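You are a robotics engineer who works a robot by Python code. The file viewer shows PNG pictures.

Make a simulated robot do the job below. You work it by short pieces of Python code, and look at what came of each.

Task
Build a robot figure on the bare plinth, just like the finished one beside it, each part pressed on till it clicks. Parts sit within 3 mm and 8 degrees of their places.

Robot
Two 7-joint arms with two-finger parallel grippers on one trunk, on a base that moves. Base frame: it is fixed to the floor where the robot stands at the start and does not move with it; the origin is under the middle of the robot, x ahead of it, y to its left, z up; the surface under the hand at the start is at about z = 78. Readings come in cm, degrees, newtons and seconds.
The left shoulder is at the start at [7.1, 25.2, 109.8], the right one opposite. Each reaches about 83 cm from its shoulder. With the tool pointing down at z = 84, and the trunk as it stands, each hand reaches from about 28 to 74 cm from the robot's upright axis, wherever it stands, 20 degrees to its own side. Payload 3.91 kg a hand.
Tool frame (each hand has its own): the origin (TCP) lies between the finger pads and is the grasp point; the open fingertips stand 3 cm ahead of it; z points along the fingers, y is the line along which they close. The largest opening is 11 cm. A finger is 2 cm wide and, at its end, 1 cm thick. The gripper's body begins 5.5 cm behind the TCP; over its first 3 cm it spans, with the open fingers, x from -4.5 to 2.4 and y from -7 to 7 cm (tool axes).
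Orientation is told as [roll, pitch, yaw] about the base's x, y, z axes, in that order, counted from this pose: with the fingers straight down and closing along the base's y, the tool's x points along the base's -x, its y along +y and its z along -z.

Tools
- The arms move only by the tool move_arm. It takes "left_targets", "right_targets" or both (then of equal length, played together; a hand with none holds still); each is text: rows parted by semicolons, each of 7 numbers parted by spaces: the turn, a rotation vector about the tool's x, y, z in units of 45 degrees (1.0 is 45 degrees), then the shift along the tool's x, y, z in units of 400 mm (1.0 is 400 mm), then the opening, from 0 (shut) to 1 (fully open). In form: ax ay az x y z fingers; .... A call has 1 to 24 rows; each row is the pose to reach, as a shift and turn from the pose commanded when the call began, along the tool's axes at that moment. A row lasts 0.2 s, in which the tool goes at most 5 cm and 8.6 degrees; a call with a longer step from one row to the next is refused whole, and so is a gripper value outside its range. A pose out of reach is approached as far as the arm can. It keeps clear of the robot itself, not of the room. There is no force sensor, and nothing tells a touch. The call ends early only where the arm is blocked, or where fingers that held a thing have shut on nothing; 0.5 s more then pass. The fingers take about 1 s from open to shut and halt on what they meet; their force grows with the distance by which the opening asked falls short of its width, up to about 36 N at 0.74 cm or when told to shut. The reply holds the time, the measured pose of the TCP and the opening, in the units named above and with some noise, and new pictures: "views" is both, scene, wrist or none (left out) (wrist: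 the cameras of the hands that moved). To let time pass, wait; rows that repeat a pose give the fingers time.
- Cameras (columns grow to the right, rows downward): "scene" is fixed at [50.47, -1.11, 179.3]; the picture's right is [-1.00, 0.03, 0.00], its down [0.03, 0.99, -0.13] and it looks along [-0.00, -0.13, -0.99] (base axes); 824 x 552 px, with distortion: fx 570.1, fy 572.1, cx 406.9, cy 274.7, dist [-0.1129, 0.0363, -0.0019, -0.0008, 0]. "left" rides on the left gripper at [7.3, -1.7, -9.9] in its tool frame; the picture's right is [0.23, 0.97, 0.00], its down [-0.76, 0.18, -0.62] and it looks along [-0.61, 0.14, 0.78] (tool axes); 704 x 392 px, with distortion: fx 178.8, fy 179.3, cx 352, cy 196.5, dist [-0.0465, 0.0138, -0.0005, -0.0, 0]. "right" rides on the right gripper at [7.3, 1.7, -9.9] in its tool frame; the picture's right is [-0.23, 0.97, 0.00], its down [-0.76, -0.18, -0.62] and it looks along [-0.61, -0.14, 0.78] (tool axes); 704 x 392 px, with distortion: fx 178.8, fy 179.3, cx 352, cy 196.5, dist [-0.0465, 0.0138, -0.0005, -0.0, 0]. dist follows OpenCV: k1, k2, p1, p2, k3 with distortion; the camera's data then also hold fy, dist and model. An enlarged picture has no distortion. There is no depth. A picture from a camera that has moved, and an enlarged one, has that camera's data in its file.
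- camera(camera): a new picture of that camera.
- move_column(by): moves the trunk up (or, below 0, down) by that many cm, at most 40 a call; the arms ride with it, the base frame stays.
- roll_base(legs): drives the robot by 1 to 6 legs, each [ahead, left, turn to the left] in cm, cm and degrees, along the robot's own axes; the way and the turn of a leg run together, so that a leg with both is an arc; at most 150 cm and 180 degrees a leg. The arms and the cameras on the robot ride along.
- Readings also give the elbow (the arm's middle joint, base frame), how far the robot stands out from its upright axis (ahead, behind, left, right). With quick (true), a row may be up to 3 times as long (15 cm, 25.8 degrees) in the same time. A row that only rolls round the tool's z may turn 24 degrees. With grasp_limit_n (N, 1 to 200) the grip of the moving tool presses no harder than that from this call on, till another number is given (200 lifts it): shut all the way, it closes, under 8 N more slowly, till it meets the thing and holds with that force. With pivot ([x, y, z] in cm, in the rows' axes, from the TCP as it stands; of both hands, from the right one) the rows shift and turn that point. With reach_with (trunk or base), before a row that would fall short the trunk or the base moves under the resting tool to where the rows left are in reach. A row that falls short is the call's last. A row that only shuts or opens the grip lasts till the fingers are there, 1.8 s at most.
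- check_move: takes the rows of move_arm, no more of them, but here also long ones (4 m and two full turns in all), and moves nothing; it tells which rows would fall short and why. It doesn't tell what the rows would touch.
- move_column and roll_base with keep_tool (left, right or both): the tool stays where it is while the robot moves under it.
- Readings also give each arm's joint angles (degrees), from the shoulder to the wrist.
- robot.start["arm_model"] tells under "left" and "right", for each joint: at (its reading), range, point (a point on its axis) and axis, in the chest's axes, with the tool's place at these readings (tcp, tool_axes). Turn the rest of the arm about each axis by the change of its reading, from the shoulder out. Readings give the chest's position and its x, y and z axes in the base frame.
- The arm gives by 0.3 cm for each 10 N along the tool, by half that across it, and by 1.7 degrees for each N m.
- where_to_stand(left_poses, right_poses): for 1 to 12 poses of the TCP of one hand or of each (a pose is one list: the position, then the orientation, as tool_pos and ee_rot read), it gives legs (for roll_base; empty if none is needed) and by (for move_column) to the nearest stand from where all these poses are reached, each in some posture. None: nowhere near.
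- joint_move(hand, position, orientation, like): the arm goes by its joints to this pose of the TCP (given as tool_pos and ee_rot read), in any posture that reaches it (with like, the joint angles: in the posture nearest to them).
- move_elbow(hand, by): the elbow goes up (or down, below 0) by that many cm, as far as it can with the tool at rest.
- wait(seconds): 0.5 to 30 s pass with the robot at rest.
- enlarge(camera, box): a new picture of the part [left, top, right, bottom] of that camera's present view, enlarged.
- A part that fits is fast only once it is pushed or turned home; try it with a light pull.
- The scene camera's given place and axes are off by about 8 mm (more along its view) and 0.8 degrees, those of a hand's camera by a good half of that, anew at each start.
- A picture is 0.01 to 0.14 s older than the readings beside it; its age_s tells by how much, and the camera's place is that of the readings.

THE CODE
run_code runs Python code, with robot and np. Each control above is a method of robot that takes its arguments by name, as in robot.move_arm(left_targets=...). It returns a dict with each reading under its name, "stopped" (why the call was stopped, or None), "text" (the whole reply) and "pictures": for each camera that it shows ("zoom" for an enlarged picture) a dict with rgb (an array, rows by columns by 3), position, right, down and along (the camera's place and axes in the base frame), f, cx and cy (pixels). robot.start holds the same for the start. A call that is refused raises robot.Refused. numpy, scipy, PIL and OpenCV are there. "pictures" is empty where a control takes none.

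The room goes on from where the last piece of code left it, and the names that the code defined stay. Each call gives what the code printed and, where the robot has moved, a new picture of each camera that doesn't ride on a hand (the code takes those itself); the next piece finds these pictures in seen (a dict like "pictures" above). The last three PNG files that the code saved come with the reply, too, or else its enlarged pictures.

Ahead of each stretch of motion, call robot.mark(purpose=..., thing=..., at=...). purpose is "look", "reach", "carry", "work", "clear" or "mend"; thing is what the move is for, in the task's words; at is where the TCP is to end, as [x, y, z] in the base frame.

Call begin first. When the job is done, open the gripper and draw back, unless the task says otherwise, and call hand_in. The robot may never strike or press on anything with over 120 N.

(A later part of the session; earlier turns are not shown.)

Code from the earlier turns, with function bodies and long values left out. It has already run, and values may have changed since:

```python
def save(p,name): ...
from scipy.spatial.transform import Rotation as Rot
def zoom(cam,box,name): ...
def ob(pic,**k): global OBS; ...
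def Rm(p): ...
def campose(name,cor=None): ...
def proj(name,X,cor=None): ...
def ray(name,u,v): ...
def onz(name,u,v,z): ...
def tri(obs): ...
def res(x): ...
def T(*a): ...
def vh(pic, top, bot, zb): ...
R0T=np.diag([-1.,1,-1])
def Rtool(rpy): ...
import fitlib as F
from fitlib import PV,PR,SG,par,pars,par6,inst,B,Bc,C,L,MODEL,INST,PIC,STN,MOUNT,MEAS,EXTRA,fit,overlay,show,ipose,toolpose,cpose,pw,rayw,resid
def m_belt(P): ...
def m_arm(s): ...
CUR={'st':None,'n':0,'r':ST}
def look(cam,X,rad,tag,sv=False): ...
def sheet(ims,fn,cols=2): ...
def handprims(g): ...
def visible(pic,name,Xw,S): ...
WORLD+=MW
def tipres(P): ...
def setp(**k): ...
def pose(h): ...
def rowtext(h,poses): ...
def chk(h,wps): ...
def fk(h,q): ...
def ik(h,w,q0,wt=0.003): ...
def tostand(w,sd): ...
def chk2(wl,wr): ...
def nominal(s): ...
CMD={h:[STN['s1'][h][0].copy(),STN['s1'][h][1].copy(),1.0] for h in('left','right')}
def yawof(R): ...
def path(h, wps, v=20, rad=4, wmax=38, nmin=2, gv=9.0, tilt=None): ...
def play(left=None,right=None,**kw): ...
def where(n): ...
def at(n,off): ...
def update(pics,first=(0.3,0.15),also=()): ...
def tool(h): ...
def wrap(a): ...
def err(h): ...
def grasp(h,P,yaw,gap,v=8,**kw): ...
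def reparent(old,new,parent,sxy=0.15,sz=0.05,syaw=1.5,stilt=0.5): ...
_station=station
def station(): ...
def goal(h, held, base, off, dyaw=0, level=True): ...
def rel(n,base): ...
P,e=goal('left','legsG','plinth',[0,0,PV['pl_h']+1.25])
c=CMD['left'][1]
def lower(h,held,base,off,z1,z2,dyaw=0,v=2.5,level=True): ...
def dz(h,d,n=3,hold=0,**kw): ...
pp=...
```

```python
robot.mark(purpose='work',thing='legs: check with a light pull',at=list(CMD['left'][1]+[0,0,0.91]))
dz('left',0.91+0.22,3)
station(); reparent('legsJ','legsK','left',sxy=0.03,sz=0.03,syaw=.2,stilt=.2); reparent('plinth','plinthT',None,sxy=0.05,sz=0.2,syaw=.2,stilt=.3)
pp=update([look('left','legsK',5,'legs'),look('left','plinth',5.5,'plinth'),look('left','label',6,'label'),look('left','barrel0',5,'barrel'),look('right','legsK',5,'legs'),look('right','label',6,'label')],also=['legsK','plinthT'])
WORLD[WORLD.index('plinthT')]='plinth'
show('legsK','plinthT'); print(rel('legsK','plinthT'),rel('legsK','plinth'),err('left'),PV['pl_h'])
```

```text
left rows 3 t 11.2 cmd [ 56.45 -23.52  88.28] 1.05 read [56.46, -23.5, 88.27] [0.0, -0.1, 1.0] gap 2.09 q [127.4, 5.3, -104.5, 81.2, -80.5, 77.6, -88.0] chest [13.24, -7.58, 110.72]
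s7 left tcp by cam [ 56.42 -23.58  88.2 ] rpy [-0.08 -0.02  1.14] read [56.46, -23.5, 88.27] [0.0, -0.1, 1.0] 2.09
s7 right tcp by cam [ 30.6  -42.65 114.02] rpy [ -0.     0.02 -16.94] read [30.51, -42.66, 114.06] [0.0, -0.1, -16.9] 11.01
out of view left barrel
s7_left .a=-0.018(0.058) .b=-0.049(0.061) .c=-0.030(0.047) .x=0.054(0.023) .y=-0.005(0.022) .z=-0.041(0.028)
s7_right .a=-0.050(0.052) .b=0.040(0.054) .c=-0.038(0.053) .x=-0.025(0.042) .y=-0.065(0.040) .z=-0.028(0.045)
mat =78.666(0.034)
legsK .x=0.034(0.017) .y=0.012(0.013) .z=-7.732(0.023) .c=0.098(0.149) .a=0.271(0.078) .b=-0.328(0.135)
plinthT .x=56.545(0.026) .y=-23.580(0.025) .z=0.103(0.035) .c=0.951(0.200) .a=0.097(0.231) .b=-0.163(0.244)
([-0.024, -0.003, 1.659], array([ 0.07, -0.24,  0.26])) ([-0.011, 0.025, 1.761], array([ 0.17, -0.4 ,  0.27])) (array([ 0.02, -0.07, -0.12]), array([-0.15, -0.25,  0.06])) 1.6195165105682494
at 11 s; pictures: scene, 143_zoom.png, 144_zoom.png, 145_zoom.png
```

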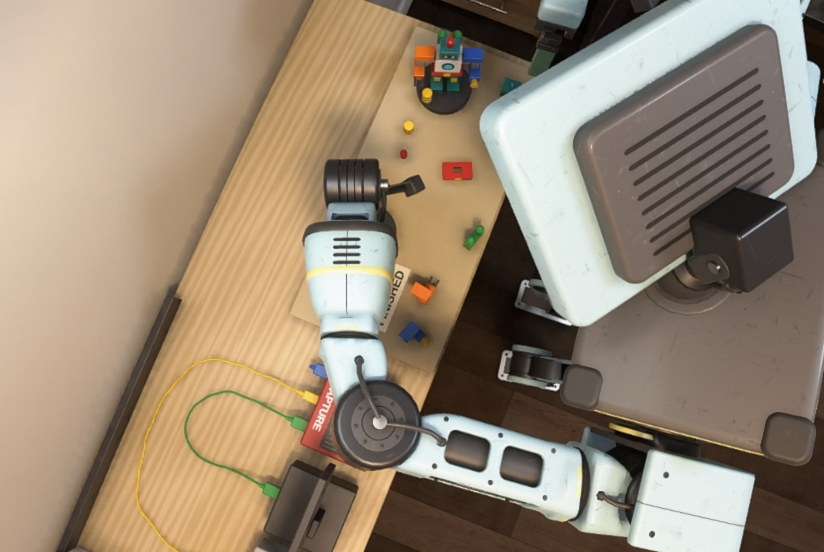

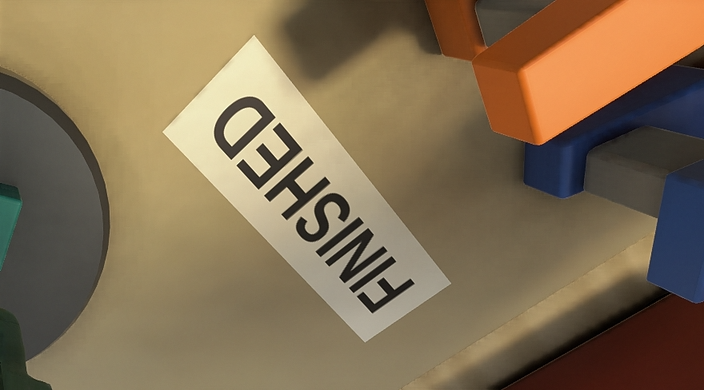

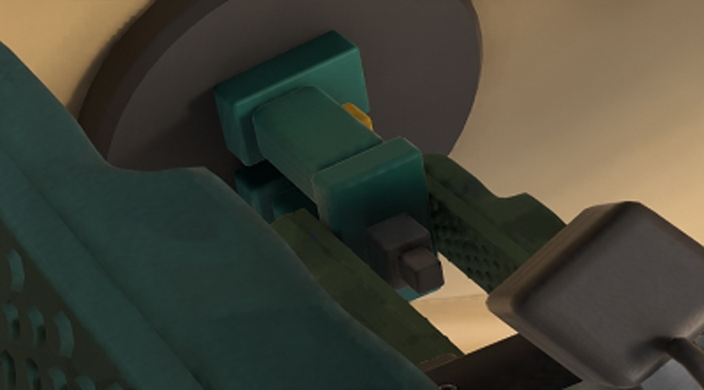

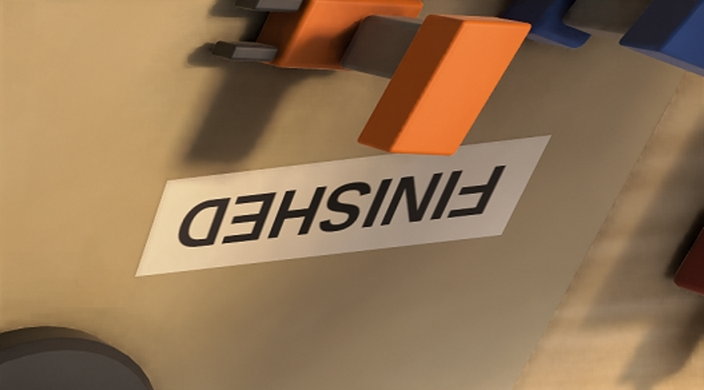

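```python
def release(h,down,gap,wps,**kw):
    R,p,g=CMD[h]; keep=CMD[h]; p1=p-[0,0,down]
    rows=([(R,p1,0.0),] if down else [])+[(R,p1,gap/11)]
    CMD[h]=[R,p1,gap/11]; rows+=path(h,wps,**kw); CMD[h]=keep
    return rows
c=CMD['left'][1]
robot.mark(purpose='clear',thing='legs',at=[51,1,99])
play(left=release('left',0.22,4.0,[(c[0],c[1],96,1,4.0),(51,1,99,0,4.5)],rad=3,tilt=(0,0)))
station()
reparent('plinth','plinth1',None,sxy=0.1,sz=0.002,syaw=.3,stilt=.01)
inst('legs','legs',0,0,PV['pl_h'],0,'plinth1',sxy=0.03,sz=0.05,syaw=.3,stilt=.2); WORLD[WORLD.index('legsK')]='legs'
pp=update([look('left','legs',6,'legs'),look('left','label',6,'label'),look('left','blue0',5,'blue'),look('scene','legs',6.5,'legs'),look('scene','label',7,'label'),look('scene','blue0',4,'blue')],also=['plinth1'])
show('plinth1','legs.')
sheet([overlay(n) for n in pp],'o2.png')
sd=CUR['r']['robot x, y, heading']; q0=np.array(CUR['r']['right_joint angles'])
for z in(96,102):
    q1,e_,el=ik('right',tostand((39.9,-34.3,z,0),sd),np.array([135,45,-105,120,88,-85,30.])); print(q1,e_,el)
    for f in np.linspace(0,1,9):
        R,t,pts=fk('right',q0+f*(q1-q0)); Rz=F.rv([0,0,np.radians(sd[2])]); print(f,Rz@t+[sd[0],sd[1],0],(Rz@R)[:,2],Rz@pts[3]+[sd[0],sd[1],0])
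```

```text
left rows 14 t 14.7 cmd [51.  1. 99.] 0.0 read [51.14, 0.99, 99.11] [-0.1, -0.1, 0.1] gap 4.58 q [143.6, 49.2, -100.4, 127.7, -73.3, 86.7, -86.4] chest [13.23, -7.58, 110.77]
s8 left tcp by cam [51.03  1.05 99.01] rpy [-0.12 -0.19 -0.01] read [51.14, 0.99, 99.11] [-0.1, -0.1, 0.1] 4.58
s8 right tcp by cam [ 30.59 -42.65 114.01] rpy [  0.     0.01 -16.93] read [30.51, -42.66, 114.05] [0.0, -0.1, -16.9] 11.01
s8_left .a=-0.038(0.051) .b=0.077(0.051) .c=0.026(0.035) .x=-0.058(0.030) .y=0.000(0.030) .z=0.032(0.029)
s8_right .a=0.000(0.080) .b=0.000(0.080) .c=0.000(0.080) .x=0.000(0.060) .y=0.000(0.060) .z=0.000(0.060)
mat =78.668(0.033)
plinth1 .x=56.565(0.024) .y=-23.588(0.022) .c=1.028(0.208)
legs. x=0.001(0.009) y=-0.005(0.014) z=1.610(0.019) c=0.097(0.216) a=-0.016(0.107) b=-0.041(0.080)
[ 139.54   46.69 -101.4   129.52  102.27  -83.94   63.93] 0.0010435597488518647 [ 30.87 -47.39 117.6 ]
0.0 [ 30.81 -42.93 113.97] [ 0.  0. -1.] [  3.22 -56.78 132.2 ]
0.125 [ 29.34 -48.07 112.54] [ 0.1   0.11 -0.99] [ -1.66 -59.51 126.98]
0.25 [ 28.95 -50.65 109.45] [ 0.17  0.23 -0.96] [ -3.62 -61.91 120.72]
0.375 [ 30.28 -50.47 105.81] [ 0.2   0.35 -0.92] [ -2.45 -63.88 114.71]
0.5 [ 32.87 -47.84 102.67] [ 0.18  0.43 -0.88] [  1.45 -65.23 110.18]
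0.625 [ 35.71 -43.57 100.43] [ 0.12  0.46 -0.88] [  7.21 -65.75 108.06]
0.75 [ 37.87 -38.9   98.82] [ 0.05  0.4  -0.92] [ 13.64 -65.23 108.75]
0.875 [ 39.12 -35.35  97.34] [-0.    0.24 -0.97] [ 19.51 -63.5  112.14]
1.0 [ 39.9 -34.3  96. ] [-0.  0. -1.] [ 23.81 -60.52 117.6 ]
[146.59  46.31 -98.   126.44 111.49 -88.53  61.64] 0.0010142692535746146 [ 29.81 -47.2  120.69]
0.0 [ 30.81 -42.93 113.97] [ 0.  0. -1.] [  3.22 -56.78 132.2 ]
0.125 [ 29.12 -47.82 113.24] [ 0.11  0.12 -0.99] [ -1.92 -59.43 126.96]
0.25 [ 28.61 -50.27 110.88] [ 0.19  0.25 -0.95] [ -3.94 -61.82 120.64]
0.375 [ 29.88 -50.12 108.02] [ 0.22  0.38 -0.9 ] [ -2.65 -63.82 114.69]
0.5 [ 32.47 -47.65 105.7 ] [ 0.2   0.47 -0.86] [  1.48 -65.23 110.43]
0.625 [ 35.34 -43.59 104.28] [ 0.13  0.49 -0.86] [  7.4  -65.79 108.85]
0.75 [ 37.58 -39.07 103.43] [ 0.05  0.43 -0.9 ] [ 13.78 -65.21 110.29]
0.875 [ 38.97 -35.54 102.66] [ 0.    0.26 -0.97] [ 19.29 -63.32 114.5 ]
1.0 [ 39.9 -34.3 102. ] [ 0.  0. -1.] [ 22.85 -60.03 120.69]
at 15 s; pictures: scene, o2.png
```

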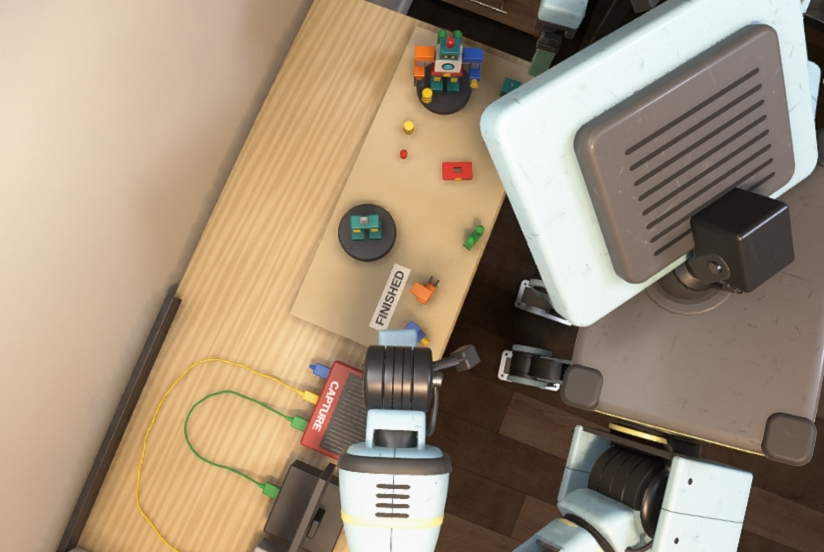

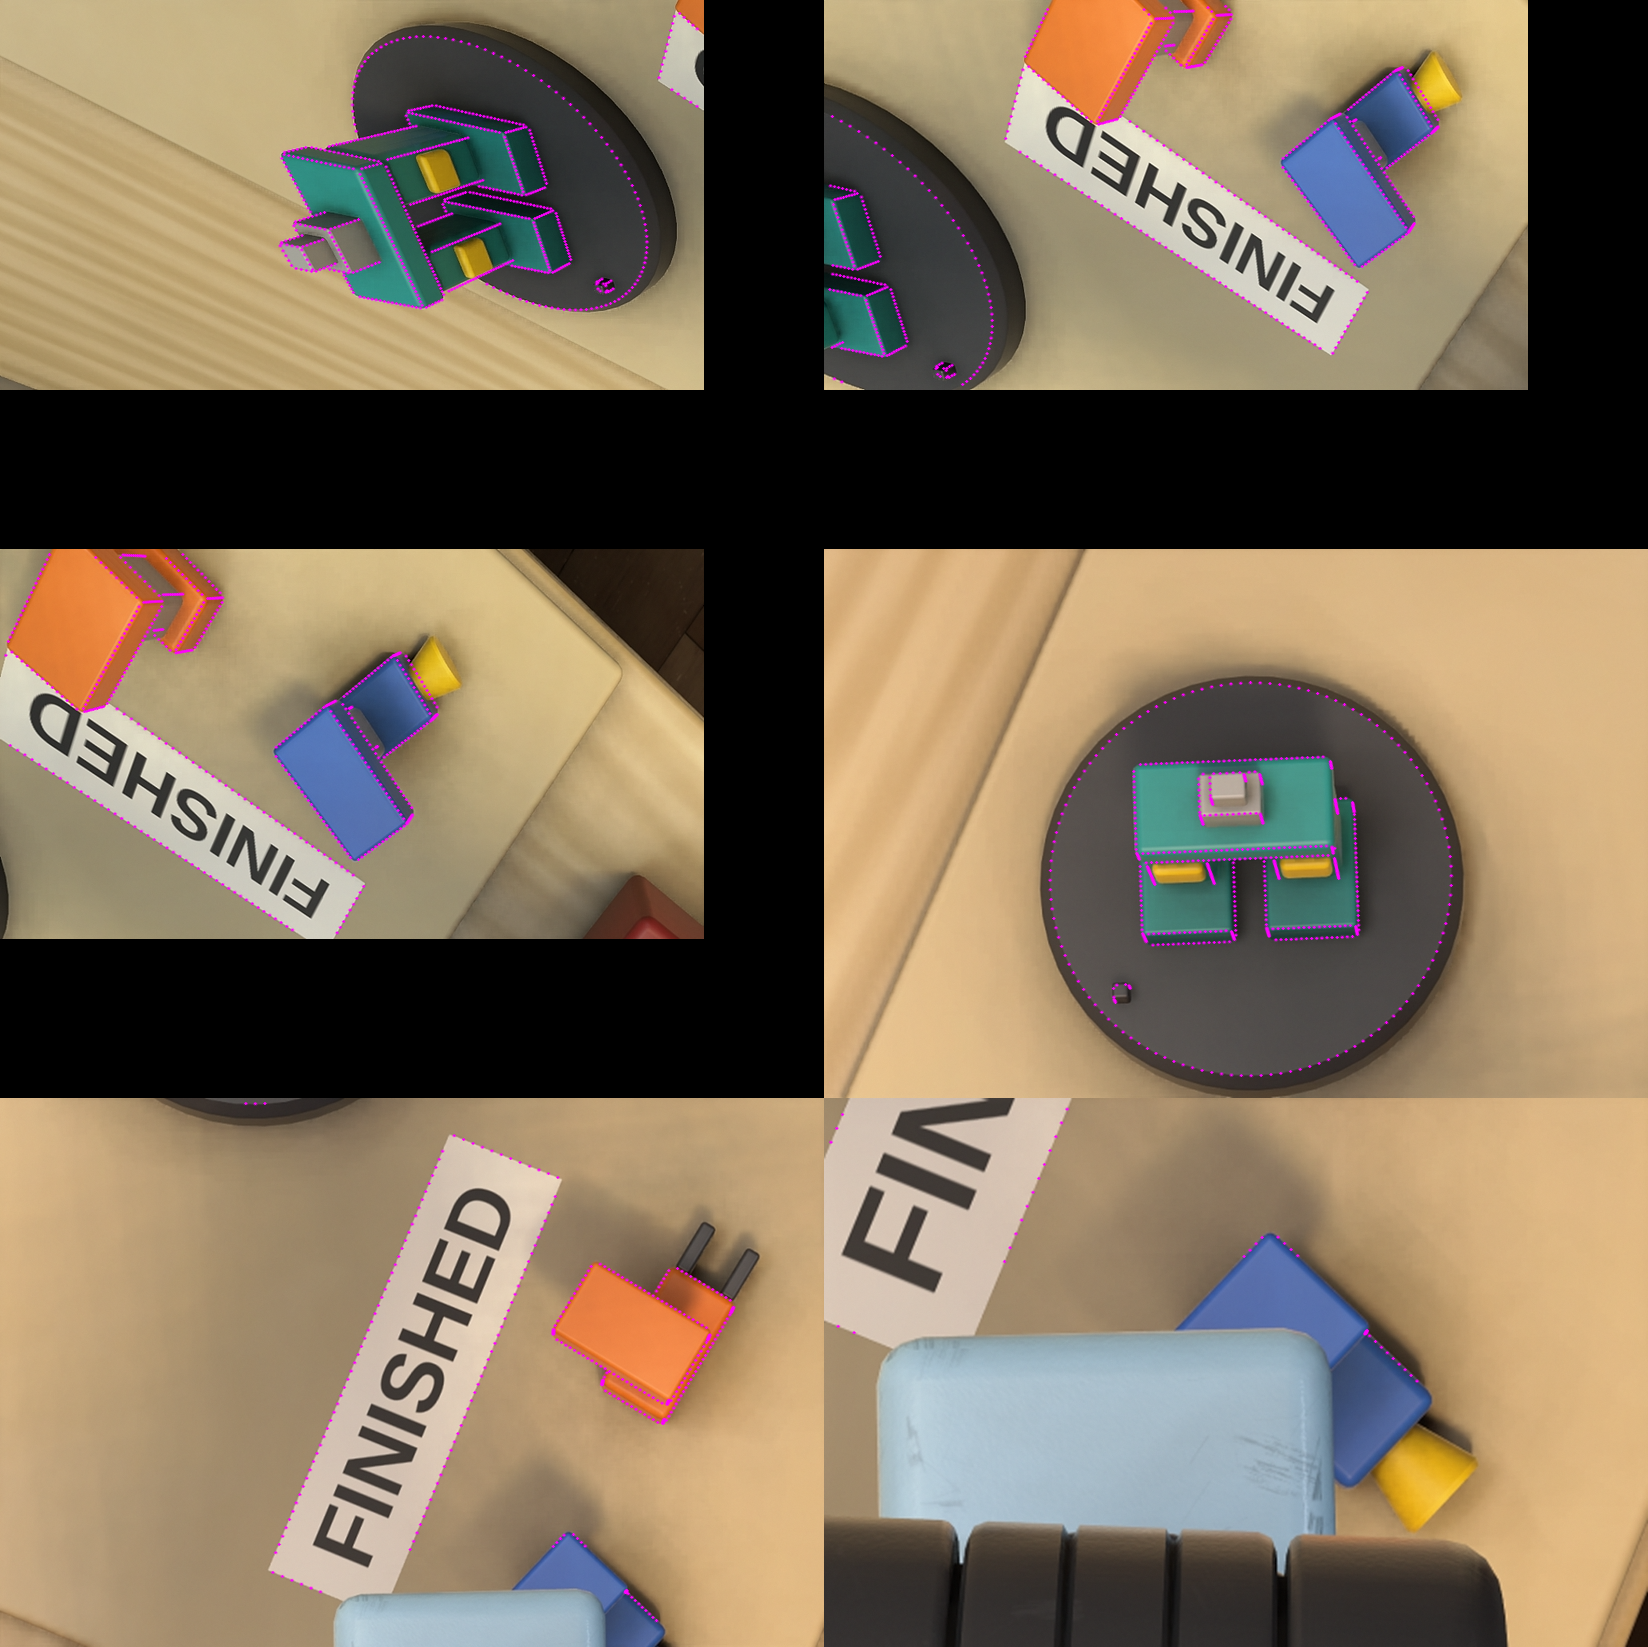

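```python
t,e=where('belt0')
robot.mark(purpose='reach',thing='red belt',at=[t[0],t[1],81.9])
r=robot.joint_move(hand='right',position=[t[0],t[1],102],orientation=[0,0,e[2]],like=[143,47,-96,126,107,-90,61]); CUR['r']=r; print(r['text'])
station()
CMD['right']=[Rtool([0,0,e[2]]),np.array([t[0],t[1],102.]),1.0]
pp=update([look('right','belt0',4.5,'belt'),look('right','legs',6,'legs'),look('right','ant0',5,'ant'),look('right','torso0',5,'torso'),look('right','pack0',4,'pack'),look('right','label',6,'label')])
show('cam_right','belt0'); print(err('right'))
sheet([overlay(n) for n in pp],'o2.png')
chk('right',[(40,-34.3,82,0),(56.5,-23.6,94,0),(56.5,-23.6,88,0),(56.5,-23.6,96,0),(48.6,-42.5,90,-90),(48.6,-42.5,82,-90),(59.7,-20.3,94,-90),(59.7,-20.3,83,-90),(59.7,-20.3,95,-90),(31.5,-40.7,90,31),(31.5,-40.7,84,31),(56.5,-23.6,96,0),(56.5,-23.6,91,0),(37.7,-21.5,85,50),(56.5,-26,100,0),(29.4,-49.6,83,-20),(56.5,-23.6,99,0),(49.7,-37.7,82,0),(56.5,-23.6,101,0)])
```

```text
time: 19.3
left_tool_pos: [51.16, 0.98, 99.12]
left_ee_rot: [-0.1, -0.1, 0.1]
left_finger_gap: 4.58
left_joint angles: [143.8, 49.1, -100.6, 127.6, -73.3, 86.6, -86.4]
left_elbow: [50.18, 32.01, 119.07]
right_tool_pos: [40.02, -34.33, 102.07]
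right_ee_rot: [0.1, 0.1, -0.5]
right_finger_gap: 11.01
right_joint angles: [139.9, 46.9, -90.6, 125.7, 109.5, -93.2, 62.8]
right_elbow: [23.19, -60.1, 118.21]
trunk travel left (down, up): [-36.2, 15.2]
robot x, y, heading: [8.05, -6.2, -16.9]
stands out: [44.0, 30.3, 55.3, 53.8]
chest position: [13.06, -7.45, 110.83]
chest axes: [[0.8292, -0.2525, -0.4987], [0.2912, 0.9567, -0.0002], [0.4771, -0.1451, 0.8668]]
s9 left tcp by cam [51.05  1.04 99.02] rpy [-0.11 -0.19  0.01] read [51.16, 0.98, 99.12] [-0.1, -0.1, 0.1] 4.58
s9 right tcp by cam [ 39.91 -34.45 101.98] rpy [ 0.25  0.28 -0.46] read [40.02, -34.33, 102.07] [0.1, 0.1, -0.5] 11.01
s9_left .a=0.000(0.080) .b=0.000(0.080) .c=0.000(0.080) .x=0.000(0.060) .y=0.000(0.060) .z=0.000(0.060)
s9_right .a=0.028(0.042) .b=-0.045(0.047) .c=-0.032(0.041) .x=0.036(0.026) .y=0.015(0.024) .z=0.016(0.027)
mat =78.666(0.032)
cam_right .a=-0.200(0.043) .b=0.185(0.047) .c=0.071(0.048) .x=-0.203(0.020) .y=0.127(0.025) .z=-0.161(0.048)
belt0 .x=39.995(0.028) .y=-34.314(0.023) .c=-0.257(0.091)
(array([-0.05, -0.12, -0.01]), array([ 0.28,  0.24, -0.23]))
right every row is in reach
at 19 s; pictures: scene, o2.png
```

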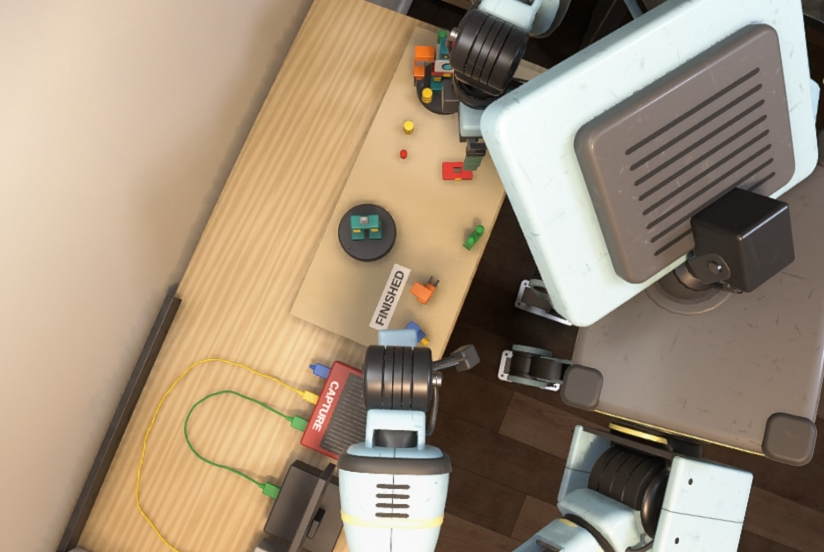

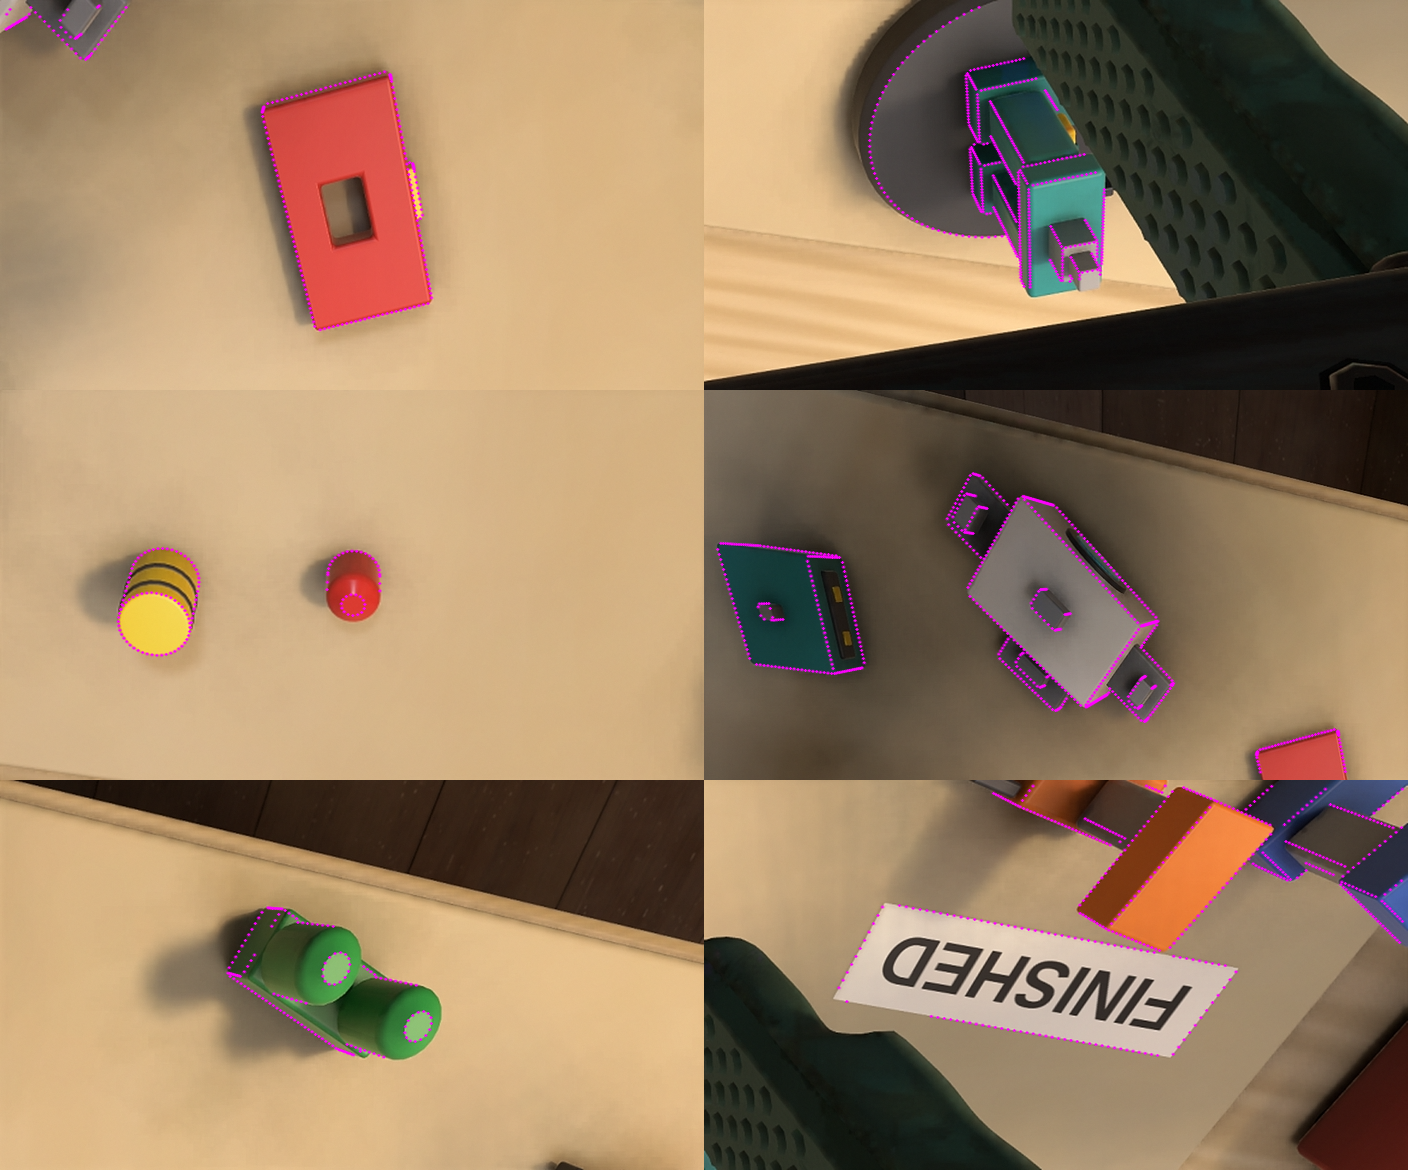

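```python
setp(pk_h=1.8); SG['pk_h']=0.1
P=at('belt0',[0,0.04,3.15]); t,e=where('belt0')
play(right=path('right',[(P[0],P[1],P[2]+2.0,e[2],5.5)],tilt=(-.1,-.1)))
station()
pp=update([look('right','belt0',4.5,'belt'),look('right','legs',6,'legs'),look('right','ant0',5,'ant'),look('right','label',6,'label'),look('left','belt0',5,'belt')])
print(err('right'),tool('right'),where('belt0'))
P=at('belt0',[0,0.04,3.15]); t,e=where('belt0')
assert np.linalg.norm(err('right')[0])<0.5
grasp('right',P,e[2],4.6,v=6)
station(); reparent('belt0','beltG','right')
pp+=update([look('right','beltG',4,'belt'),look('right','legs',6,'legs'),look('right','ant0',5,'ant'),look('right','label',6,'label'),look('left','beltG',5,'belt')],also=['beltG'])
show('beltG'); print(where('beltG'),err('right'))
sheet([overlay(n) for n in pp],'o2.png')
```

```text
right rows 8 t 21.5 cmd [ 40.   -34.27  83.82] -0.26 read [40.07, -34.32, 83.68] [-0.1, -0.2, -0.5] gap 5.42 q [121.5, 46.2, -105.6, 128.5, 81.4, -78.0, 66.6] chest [13.18, -7.53, 110.66]
s10 left tcp by cam [51.05  1.03 99.03] rpy [-0.1  -0.18  0.  ] read [51.15, 0.97, 99.13] [-0.1, 0.0, 0.1] 4.58
s10 right tcp by cam [ 39.82 -34.33  83.78] rpy [-0.03 -0.24 -0.46] read [40.07, -34.32, 83.68] [-0.1, -0.2, -0.5] 5.42
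out of view left belt
s10_left .a=0.000(0.080) .b=0.000(0.080) .c=0.000(0.080) .x=0.000(0.060) .y=0.000(0.060) .z=0.000(0.060)
s10_right .a=-0.074(0.048) .b=-0.021(0.058) .c=-0.052(0.040) .x=0.117(0.024) .y=-0.061(0.022) .z=-0.072(0.031)
mat =78.669(0.032)
(array([-0.06, -0.12, -0.11]), array([-0.  , -0.16, -0.25])) (array([ 39.93, -34.4 ,  83.71]), array([-0.1 , -0.26, -0.51])) (array([ 39.99, -34.31,  78.67]), array([ 0.  ,  0.  , -0.26]))
right rows 5 t 22.9 cmd [ 40.05 -34.15  81.93] -0.01 read [40.07, -34.04, 82.25] [0.0, 0.0, 0.1] gap 3.12 q [119.4, 45.5, -106.4, 127.4, 79.3, -77.0, 66.2] chest [13.15, -7.52, 110.67]
s11 left tcp by cam [51.01  1.04 99.02] rpy [-0.11 -0.19  0.  ] read [51.12, 0.98, 99.13] [-0.1, -0.1, 0.1] 4.58
s11 right tcp by cam [ 39.96 -34.19  82.29] rpy [-0.05  0.02  0.1 ] read [40.07, -34.04, 82.25] [0.0, 0.0, 0.1] 3.12
out of view left belt
s11_left .a=0.000(0.080) .b=0.000(0.080) .c=0.000(0.080) .x=0.000(0.060) .y=0.000(0.060) .z=0.000(0.060)
s11_right .a=-0.082(0.060) .b=-0.006(0.059) .c=-0.013(0.060) .x=0.021(0.030) .y=-0.037(0.034) .z=-0.121(0.033)
mat =78.660(0.030)
beltG .x=0.148(0.031) .y=-0.054(0.019) .z=-3.548(0.039) .c=0.405(0.233) .a=0.050(0.437) .b=-0.443(0.397)
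(array([ 40.13, -34.28,  78.62]), array([-0.08, -0.43,  0.49])) (array([-0.07, -0.07,  0.24]), array([-0.13, -0.15,  0.09]))
at 23 s; pictures: scene, o2.png
```

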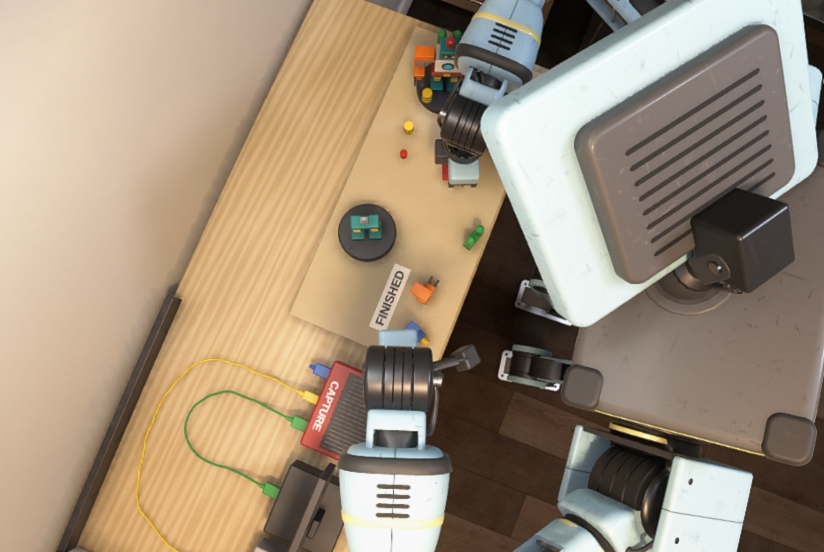

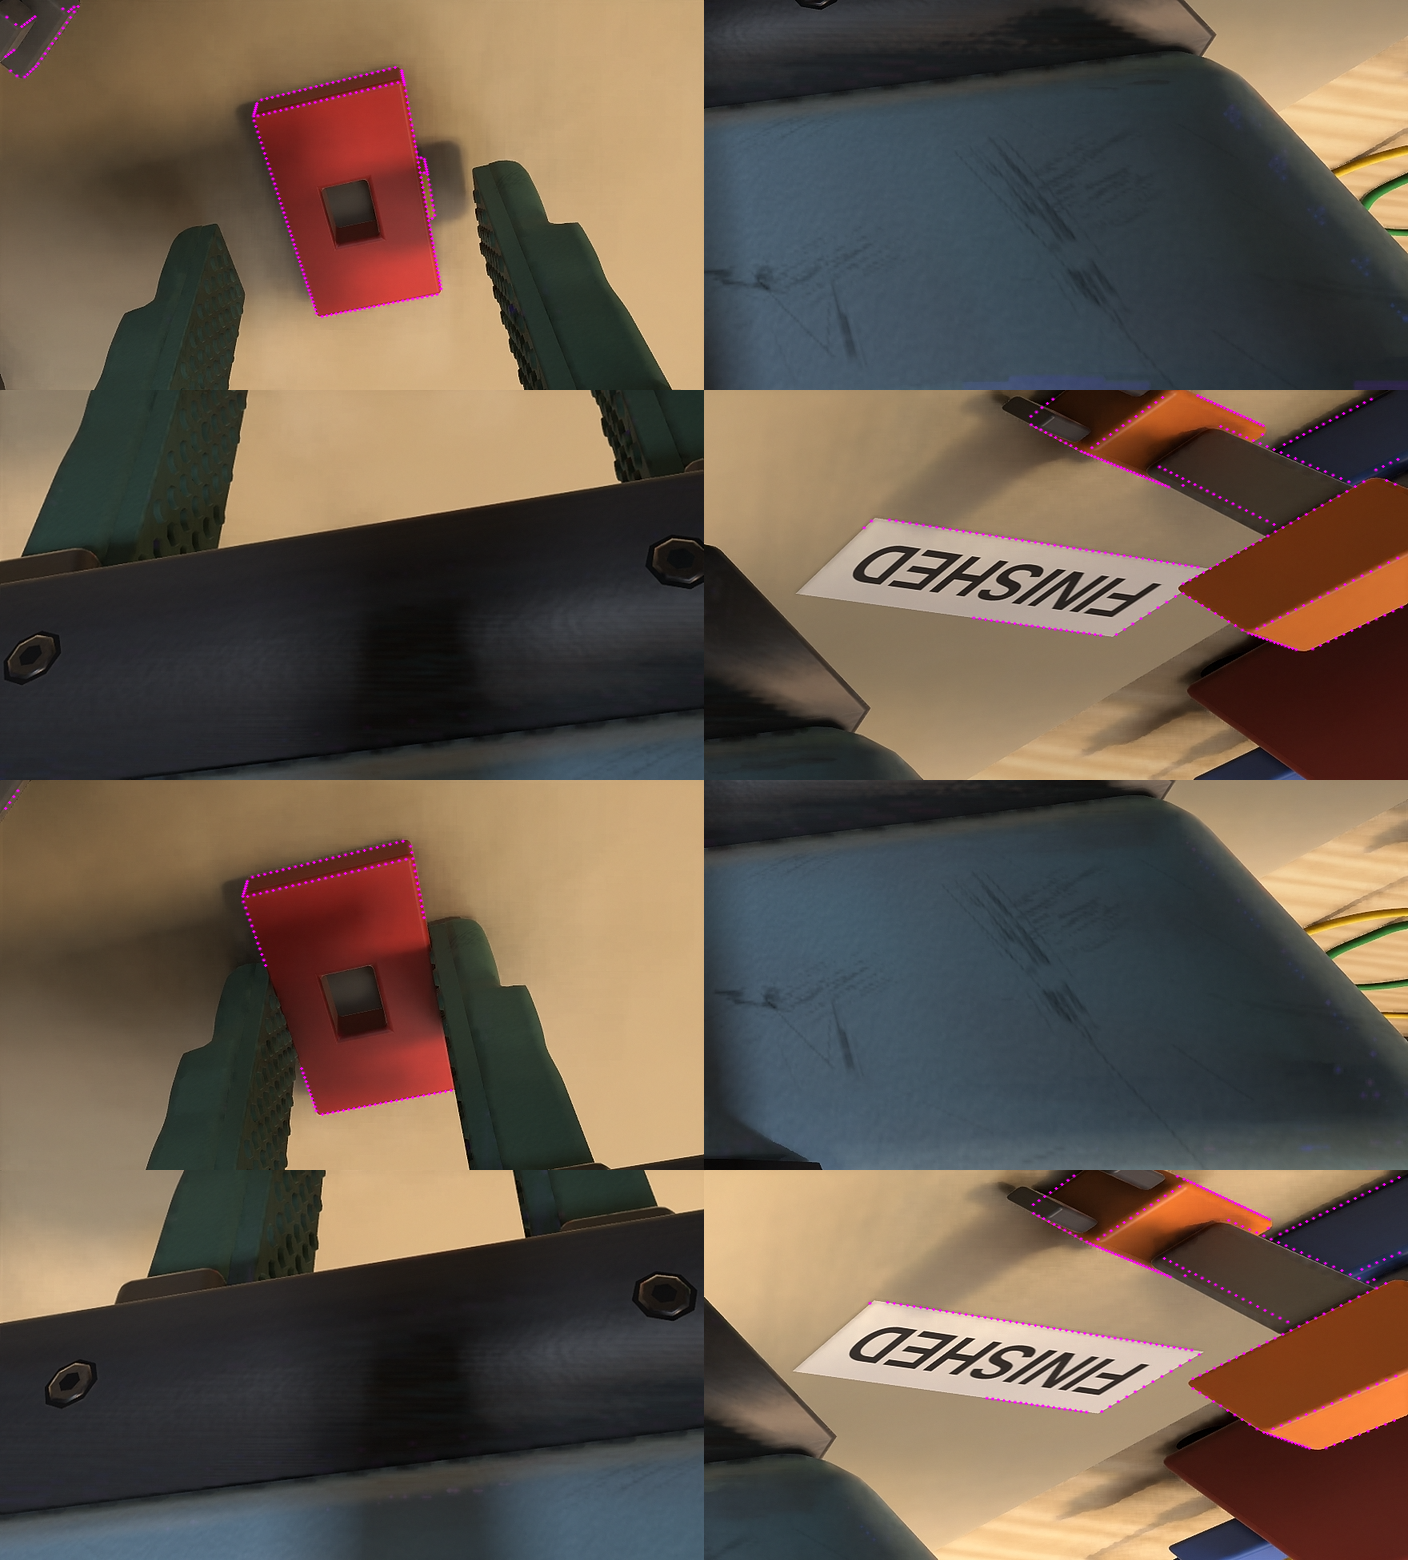

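```python
def grasp(h,P,yaw,gap,v=8,**kw):
    dt,de=err(h); P=np.array(P)-dt*[1,1,0.5]
    rows=path(h,[(*P,yaw-de[2]*.5,gap)],v=v,tilt=-de[:2]*.5); R,p,g=rows[-1]
    rows+=[(R,p,g-0.4/11),(R,p,0.0)]
    return play(**{h:rows},**kw)
P,e=goal('right','beltG','legs',[0,0,8.4],level=False); c=CMD['right'][1]; print(P,e)
robot.mark(purpose='carry',thing='red belt',at=[P[0],P[1],P[2]-2.4])
play(right=path('right',[(c[0],c[1],c[2]+5,0,0),(P[0]-6,P[1]-4,P[2]+2,e[2],0),(P[0],P[1],P[2]+2,e[2],0),(*P,e[2],0)],v=16,rad=[2.4,3,1.5],tilt=e[:2]))
station(); reparent('beltG','beltH','right',sxy=0.1,sz=0.08,syaw=.4,stilt=.6)
pp=update([look('right','beltH',4,'belt'),look('right','plinth1',6,'plinth'),look('right','label',6,'label'),look('left',at('legs',[0,0,7]),4.5,'belt'),look('left','plinth1',5.5,'plinth'),look('left','label',6,'label')],also=['beltH'])
show('beltH'); print(rel('beltH','legs'),err('right'))
sheet([overlay(n) for n in pp],'o2.png')
```

```text
[ 56.47 -23.44  91.99] [0.   0.16 0.67]
right rows 12 t 25.6 cmd [ 56.47 -23.44  91.99] 0.67 read [56.45, -23.32, 92.14] [0.1, 0.2, 0.6] gap 3.1 q [127.0, 15.1, -97.3, 89.1, 97.1, -84.8, 55.7] chest [13.04, -7.46, 110.72]
s12 left tcp by cam [51.05  1.02 99.04] rpy [-0.1  -0.19 -0.01] read [51.15, 0.97, 99.14] [-0.1, -0.1, 0.1] 4.58
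s12 right tcp by cam [ 56.33 -23.35  91.96] rpy [0.03 0.23 0.49] read [56.45, -23.32, 92.14] [0.1, 0.2, 0.6] 3.1
s12_left .a=-0.057(0.049) .b=0.064(0.050) .c=0.031(0.033) .x=-0.064(0.027) .y=-0.007(0.026) .z=0.013(0.030)
s12_right .a=-0.036(0.059) .b=0.008(0.058) .c=0.032(0.042) .x=0.041(0.023) .y=-0.036(0.022) .z=0.039(0.026)
mat =78.649(0.028)
beltH .x=0.101(0.024) .y=-0.037(0.016) .z=-3.475(0.032) .c=0.439(0.180) .a=0.104(0.338) .b=-0.132(0.264)
([-0.078, 0.158, 8.251], array([ 0.09,  0.16, -0.22])) (array([-0.09,  0.06,  0.01]), array([-0.01,  0.08, -0.15]))
at 26 s; pictures: scene, o2.png
```

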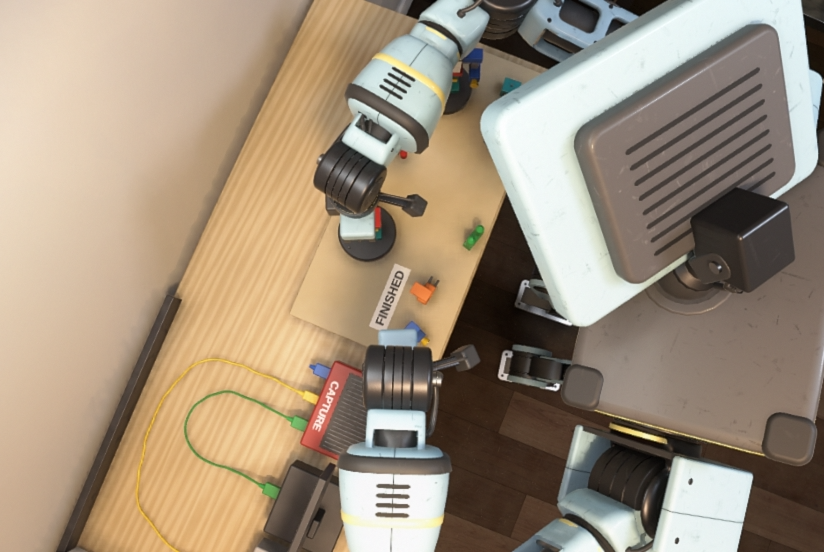

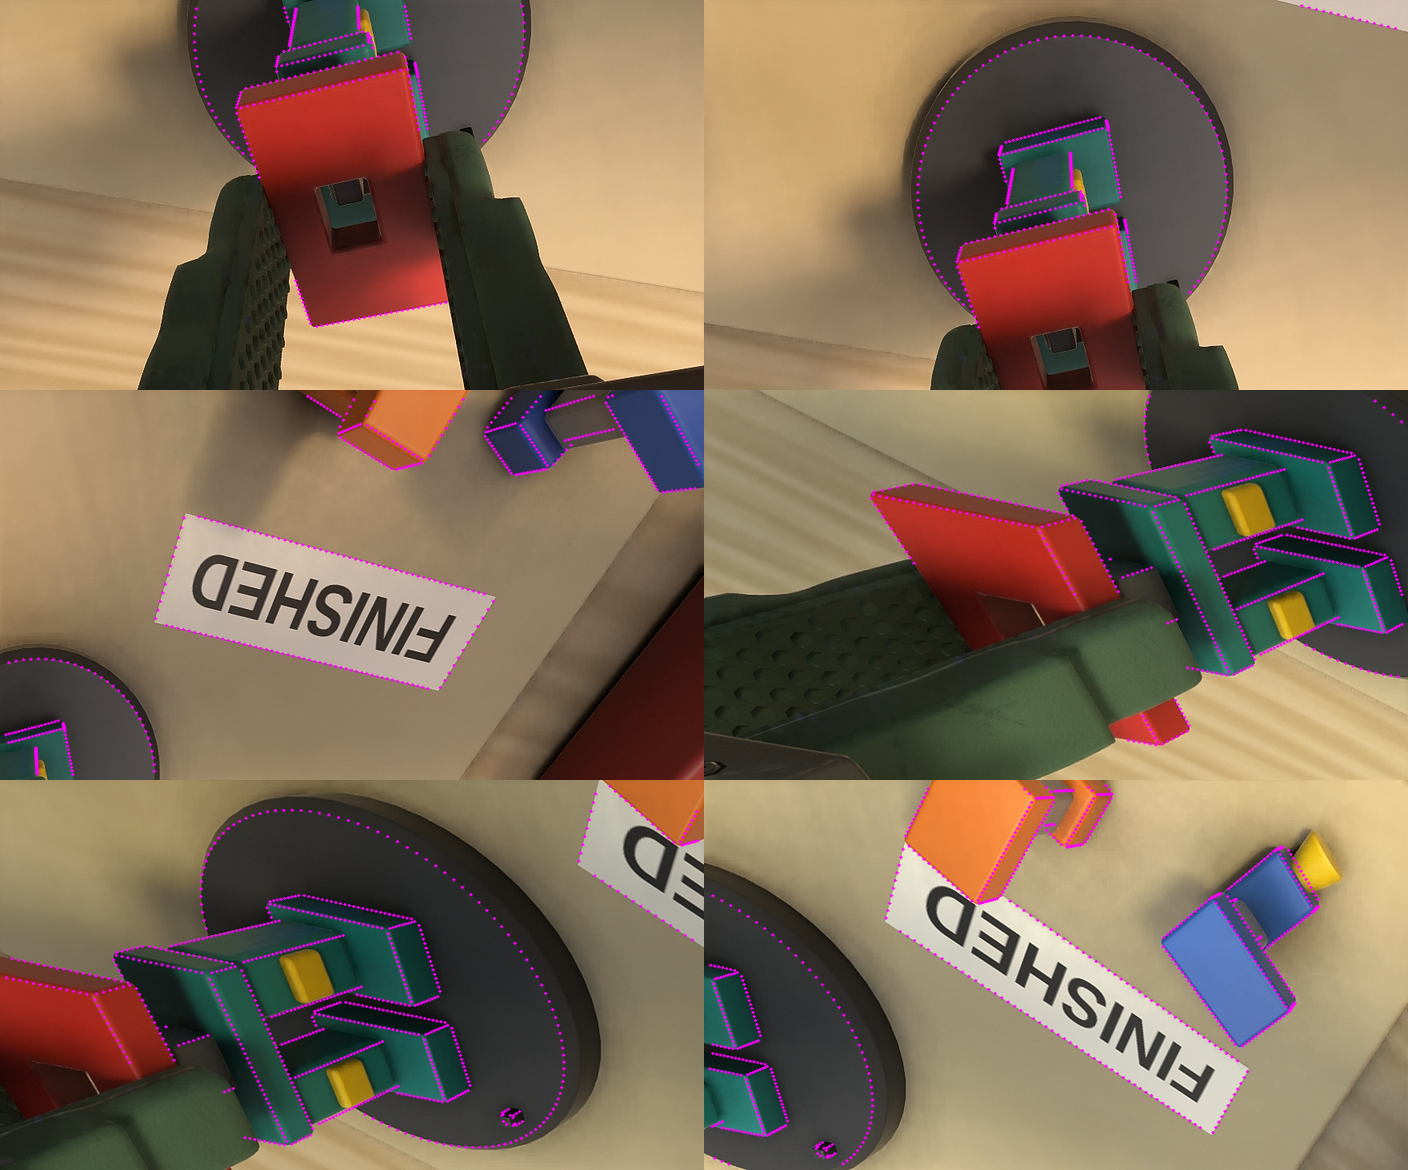

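```python
NH={'n':0}
def check(h,held,base,rad=4.5,sz=0.04,sxy=0.04,syaw=.3,stilt=.3,also=(),extra=()):
    station(); NH['n']+=1; new=INST[held]['model']+'h%d'%NH['n']; reparent(held,new,h,sxy=sxy,sz=sz,syaw=syaw,stilt=stilt)
    o='left' if h=='right' else 'right'; pl=[w for w in WORLD if w.startswith('plinth')][0]
    pp=update([look(h,new,rad,'part'),look(h,pl,6,'plinth'),look(o,new,rad,'part'),look(o,pl,6,'plinth'),look(h,'label',6,'label'),look(o,'label',6,'label')]+[look(*x) for x in extra],also=[new,*also])
    show(new+'.'); print('REL',rel(new,base),'ERR',err(h))
    sheet([overlay(n) for n in pp[:4]],'o2.png'); return new
lower('right','beltH','legs',[0,0,6.0],2.0,1.45,v=3,level=False)
H=check('right','beltH','legs')
d=rel(H,'legs')[0]
if max(abs(d[0]),abs(d[1]))<0.12:
    lower('right',H,'legs',[0,0,6.0],d[2]-6.0-0.1,0.35,level=False)
    H=check('right',H,'legs',sz=0.08)
```

```text
right rows 3 t 26.5 cmd [ 56.55 -23.6   91.19] 0.89 read [56.46, -23.73, 91.08] [0.0, 0.2, 1.0] gap 3.1 q [126.2, 15.3, -97.7, 88.9, 96.3, -84.2, 54.8] chest [13.03, -7.46, 110.72]
s13 left tcp by cam [51.05  1.03 99.02] rpy [-0.1  -0.17  0.01] read [51.15, 0.97, 99.12] [-0.1, 0.0, 0.1] 4.58
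s13 right tcp by cam [ 56.36 -23.65  91.13] rpy [0.1  0.36 1.01] read [56.46, -23.73, 91.08] [0.0, 0.2, 1.0] 3.1
s13_left .a=-0.048(0.048) .b=0.056(0.050) .c=0.024(0.031) .x=-0.060(0.026) .y=-0.015(0.024) .z=0.020(0.029)
s13_right .a=-0.036(0.057) .b=-0.056(0.058) .c=-0.001(0.040) .x=0.143(0.021) .y=-0.018(0.020) .z=-0.009(0.024)
mat =78.649(0.026)
belth1. x=0.106(0.020) y=-0.035(0.015) z=-3.477(0.025) c=0.443(0.171) a=0.118(0.242) b=-0.162(0.207)
REL ([0.046, -0.113, 7.373], array([0.18, 0.21, 0.28])) ERR (array([-0.05, -0.06, -0.07]), array([0.06, 0.15, 0.11]))
right rows 5 t 27.8 cmd [ 56.51 -23.49  90.17] 0.62 read [56.58, -23.49, 90.31] [0.1, 0.2, 0.7] gap 3.1 q [125.2, 15.2, -98.0, 88.9, 95.5, -83.4, 55.5] chest [13.03, -7.43, 110.72]
s14 left tcp by cam [51.04  1.06 99.02] rpy [-0.12 -0.18  0.01] read [51.14, 1.0, 99.12] [-0.1, 0.0, 0.1] 4.58
s14 right tcp by cam [ 56.36 -23.51  90.17] rpy [0.08 0.22 0.5 ] read [56.58, -23.49, 90.31] [0.1, 0.2, 0.7] 3.1
s14_left .a=-0.046(0.047) .b=0.063(0.049) .c=0.020(0.030) .x=-0.046(0.024) .y=-0.019(0.023) .z=0.013(0.029)
s14_right .a=0.004(0.053) .b=-0.012(0.060) .c=0.034(0.040) .x=0.091(0.020) .y=0.032(0.019) .z=0.015(0.023)
mat =78.648(0.025)
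belth2. x=0.112(0.019) y=-0.034(0.015) z=-3.480(0.027) c=0.461(0.169) a=0.108(0.242) b=-0.130(0.206)
REL ([0.016, 0.074, 6.432], array([ 0.19,  0.14, -0.15])) ERR (array([-0.06,  0.01,  0.02]), array([ 0.08,  0.04, -0.08]))
at 28 s; pictures: scene, o2.png
```

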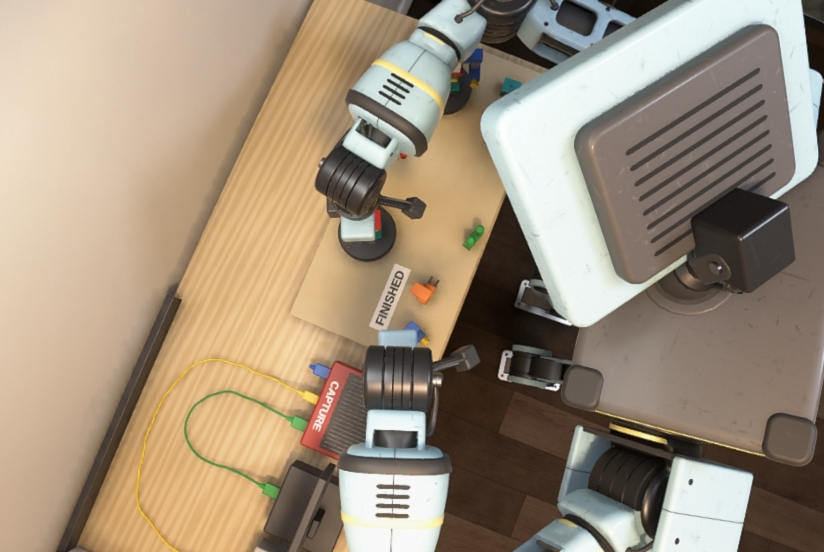

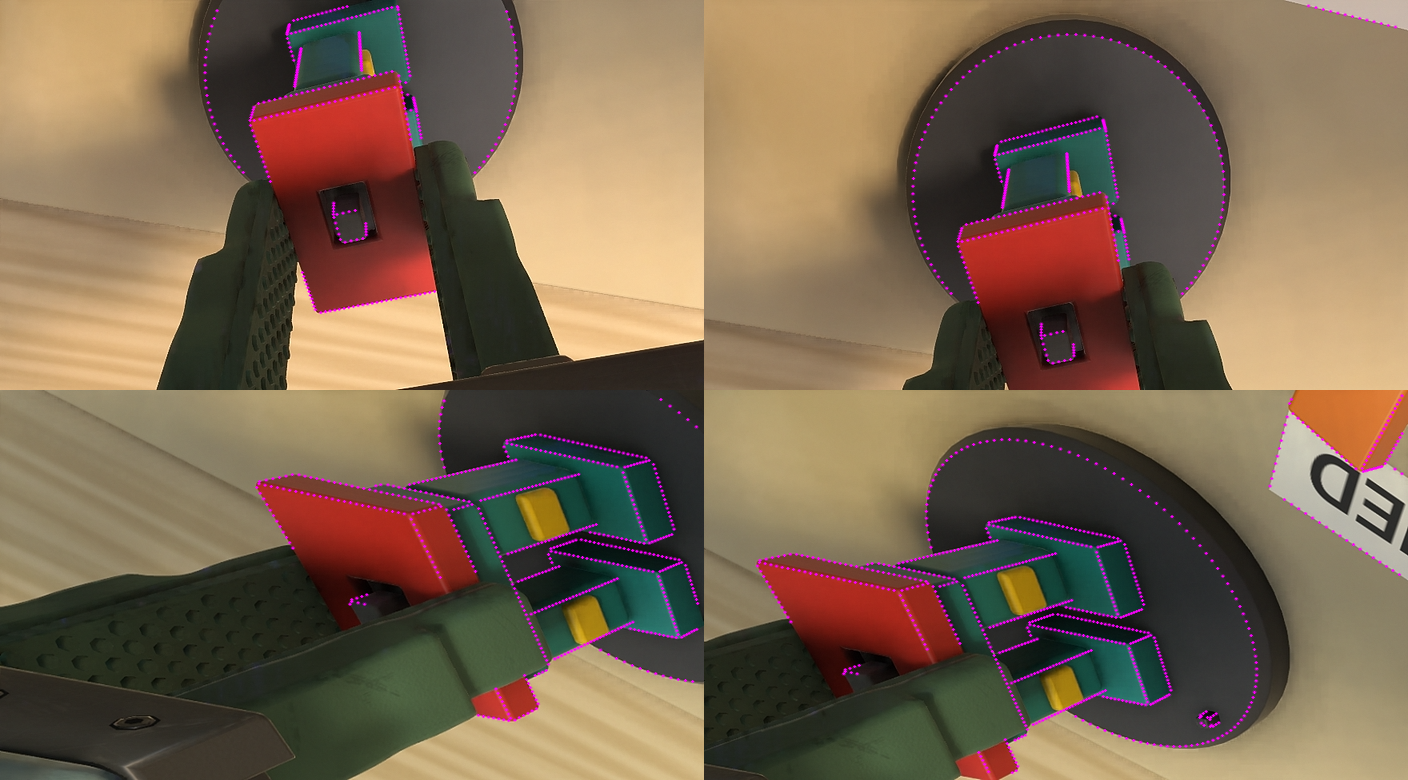

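```python
def press(h,held,base,off,over=0.9,dyaw=0,n=4,k=0.5):
    P,e=goal(h,held,base,off,dyaw,False); R,p,g=CMD[h]; d=(P-p)*[k,k,1]-[0,0,over]
    f=[(1-np.cos(np.pi*(i+1)/n))/2 for i in range(n)]
    return play(**{h:[(R,p+d*[min(1,3*x),min(1,3*x),x],g) for x in f]})
robot.mark(purpose='work',thing='red belt: press home on the legs',at=list(CMD['right'][1]-[0,0,0.43]))
press('right',H,'legs',[0,0,6.0])
H=check('right',H,'legs',sz=0.15)
```

```text
right rows 4 t 28.8 cmd [ 56.5  -23.53  88.84] 0.62 read [56.47, -23.61, 89.8] [0.1, 0.1, 0.6] gap 3.1 q [124.6, 15.2, -98.1, 88.7, 94.9, -83.1, 55.5] chest [12.86, -7.48, 110.82]
s15 left tcp by cam [50.92  1.04 99.13] rpy [-0.19 -0.13  0.04] read [50.92, 0.97, 99.18] [-0.1, -0.1, 0.1] 4.58
s15 right tcp by cam [ 56.41 -23.43  89.65] rpy [0.11 0.14 0.45] read [56.47, -23.61, 89.8] [0.1, 0.1, 0.6] 3.1
s15_left .a=0.032(0.046) .b=-0.017(0.048) .c=-0.024(0.029) .x=-0.018(0.023) .y=0.020(0.022) .z=-0.046(0.028)
s15_right .a=0.007(0.051) .b=-0.023(0.060) .c=0.012(0.039) .x=0.018(0.019) .y=-0.042(0.018) .z=0.088(0.022)
mat =78.643(0.024)
belth3. x=0.104(0.018) y=-0.032(0.014) z=-3.458(0.027) c=0.486(0.169) a=0.062(0.238) b=-0.046(0.204)
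REL ([-0.012, 0.083, 6.012], array([ 0.17,  0.15, -0.18])) ERR (array([-0.07,  0.05,  0.9 ]), array([ 0.11, -0.04, -0.15]))
at 29 s; pictures: scene, o2.png
```

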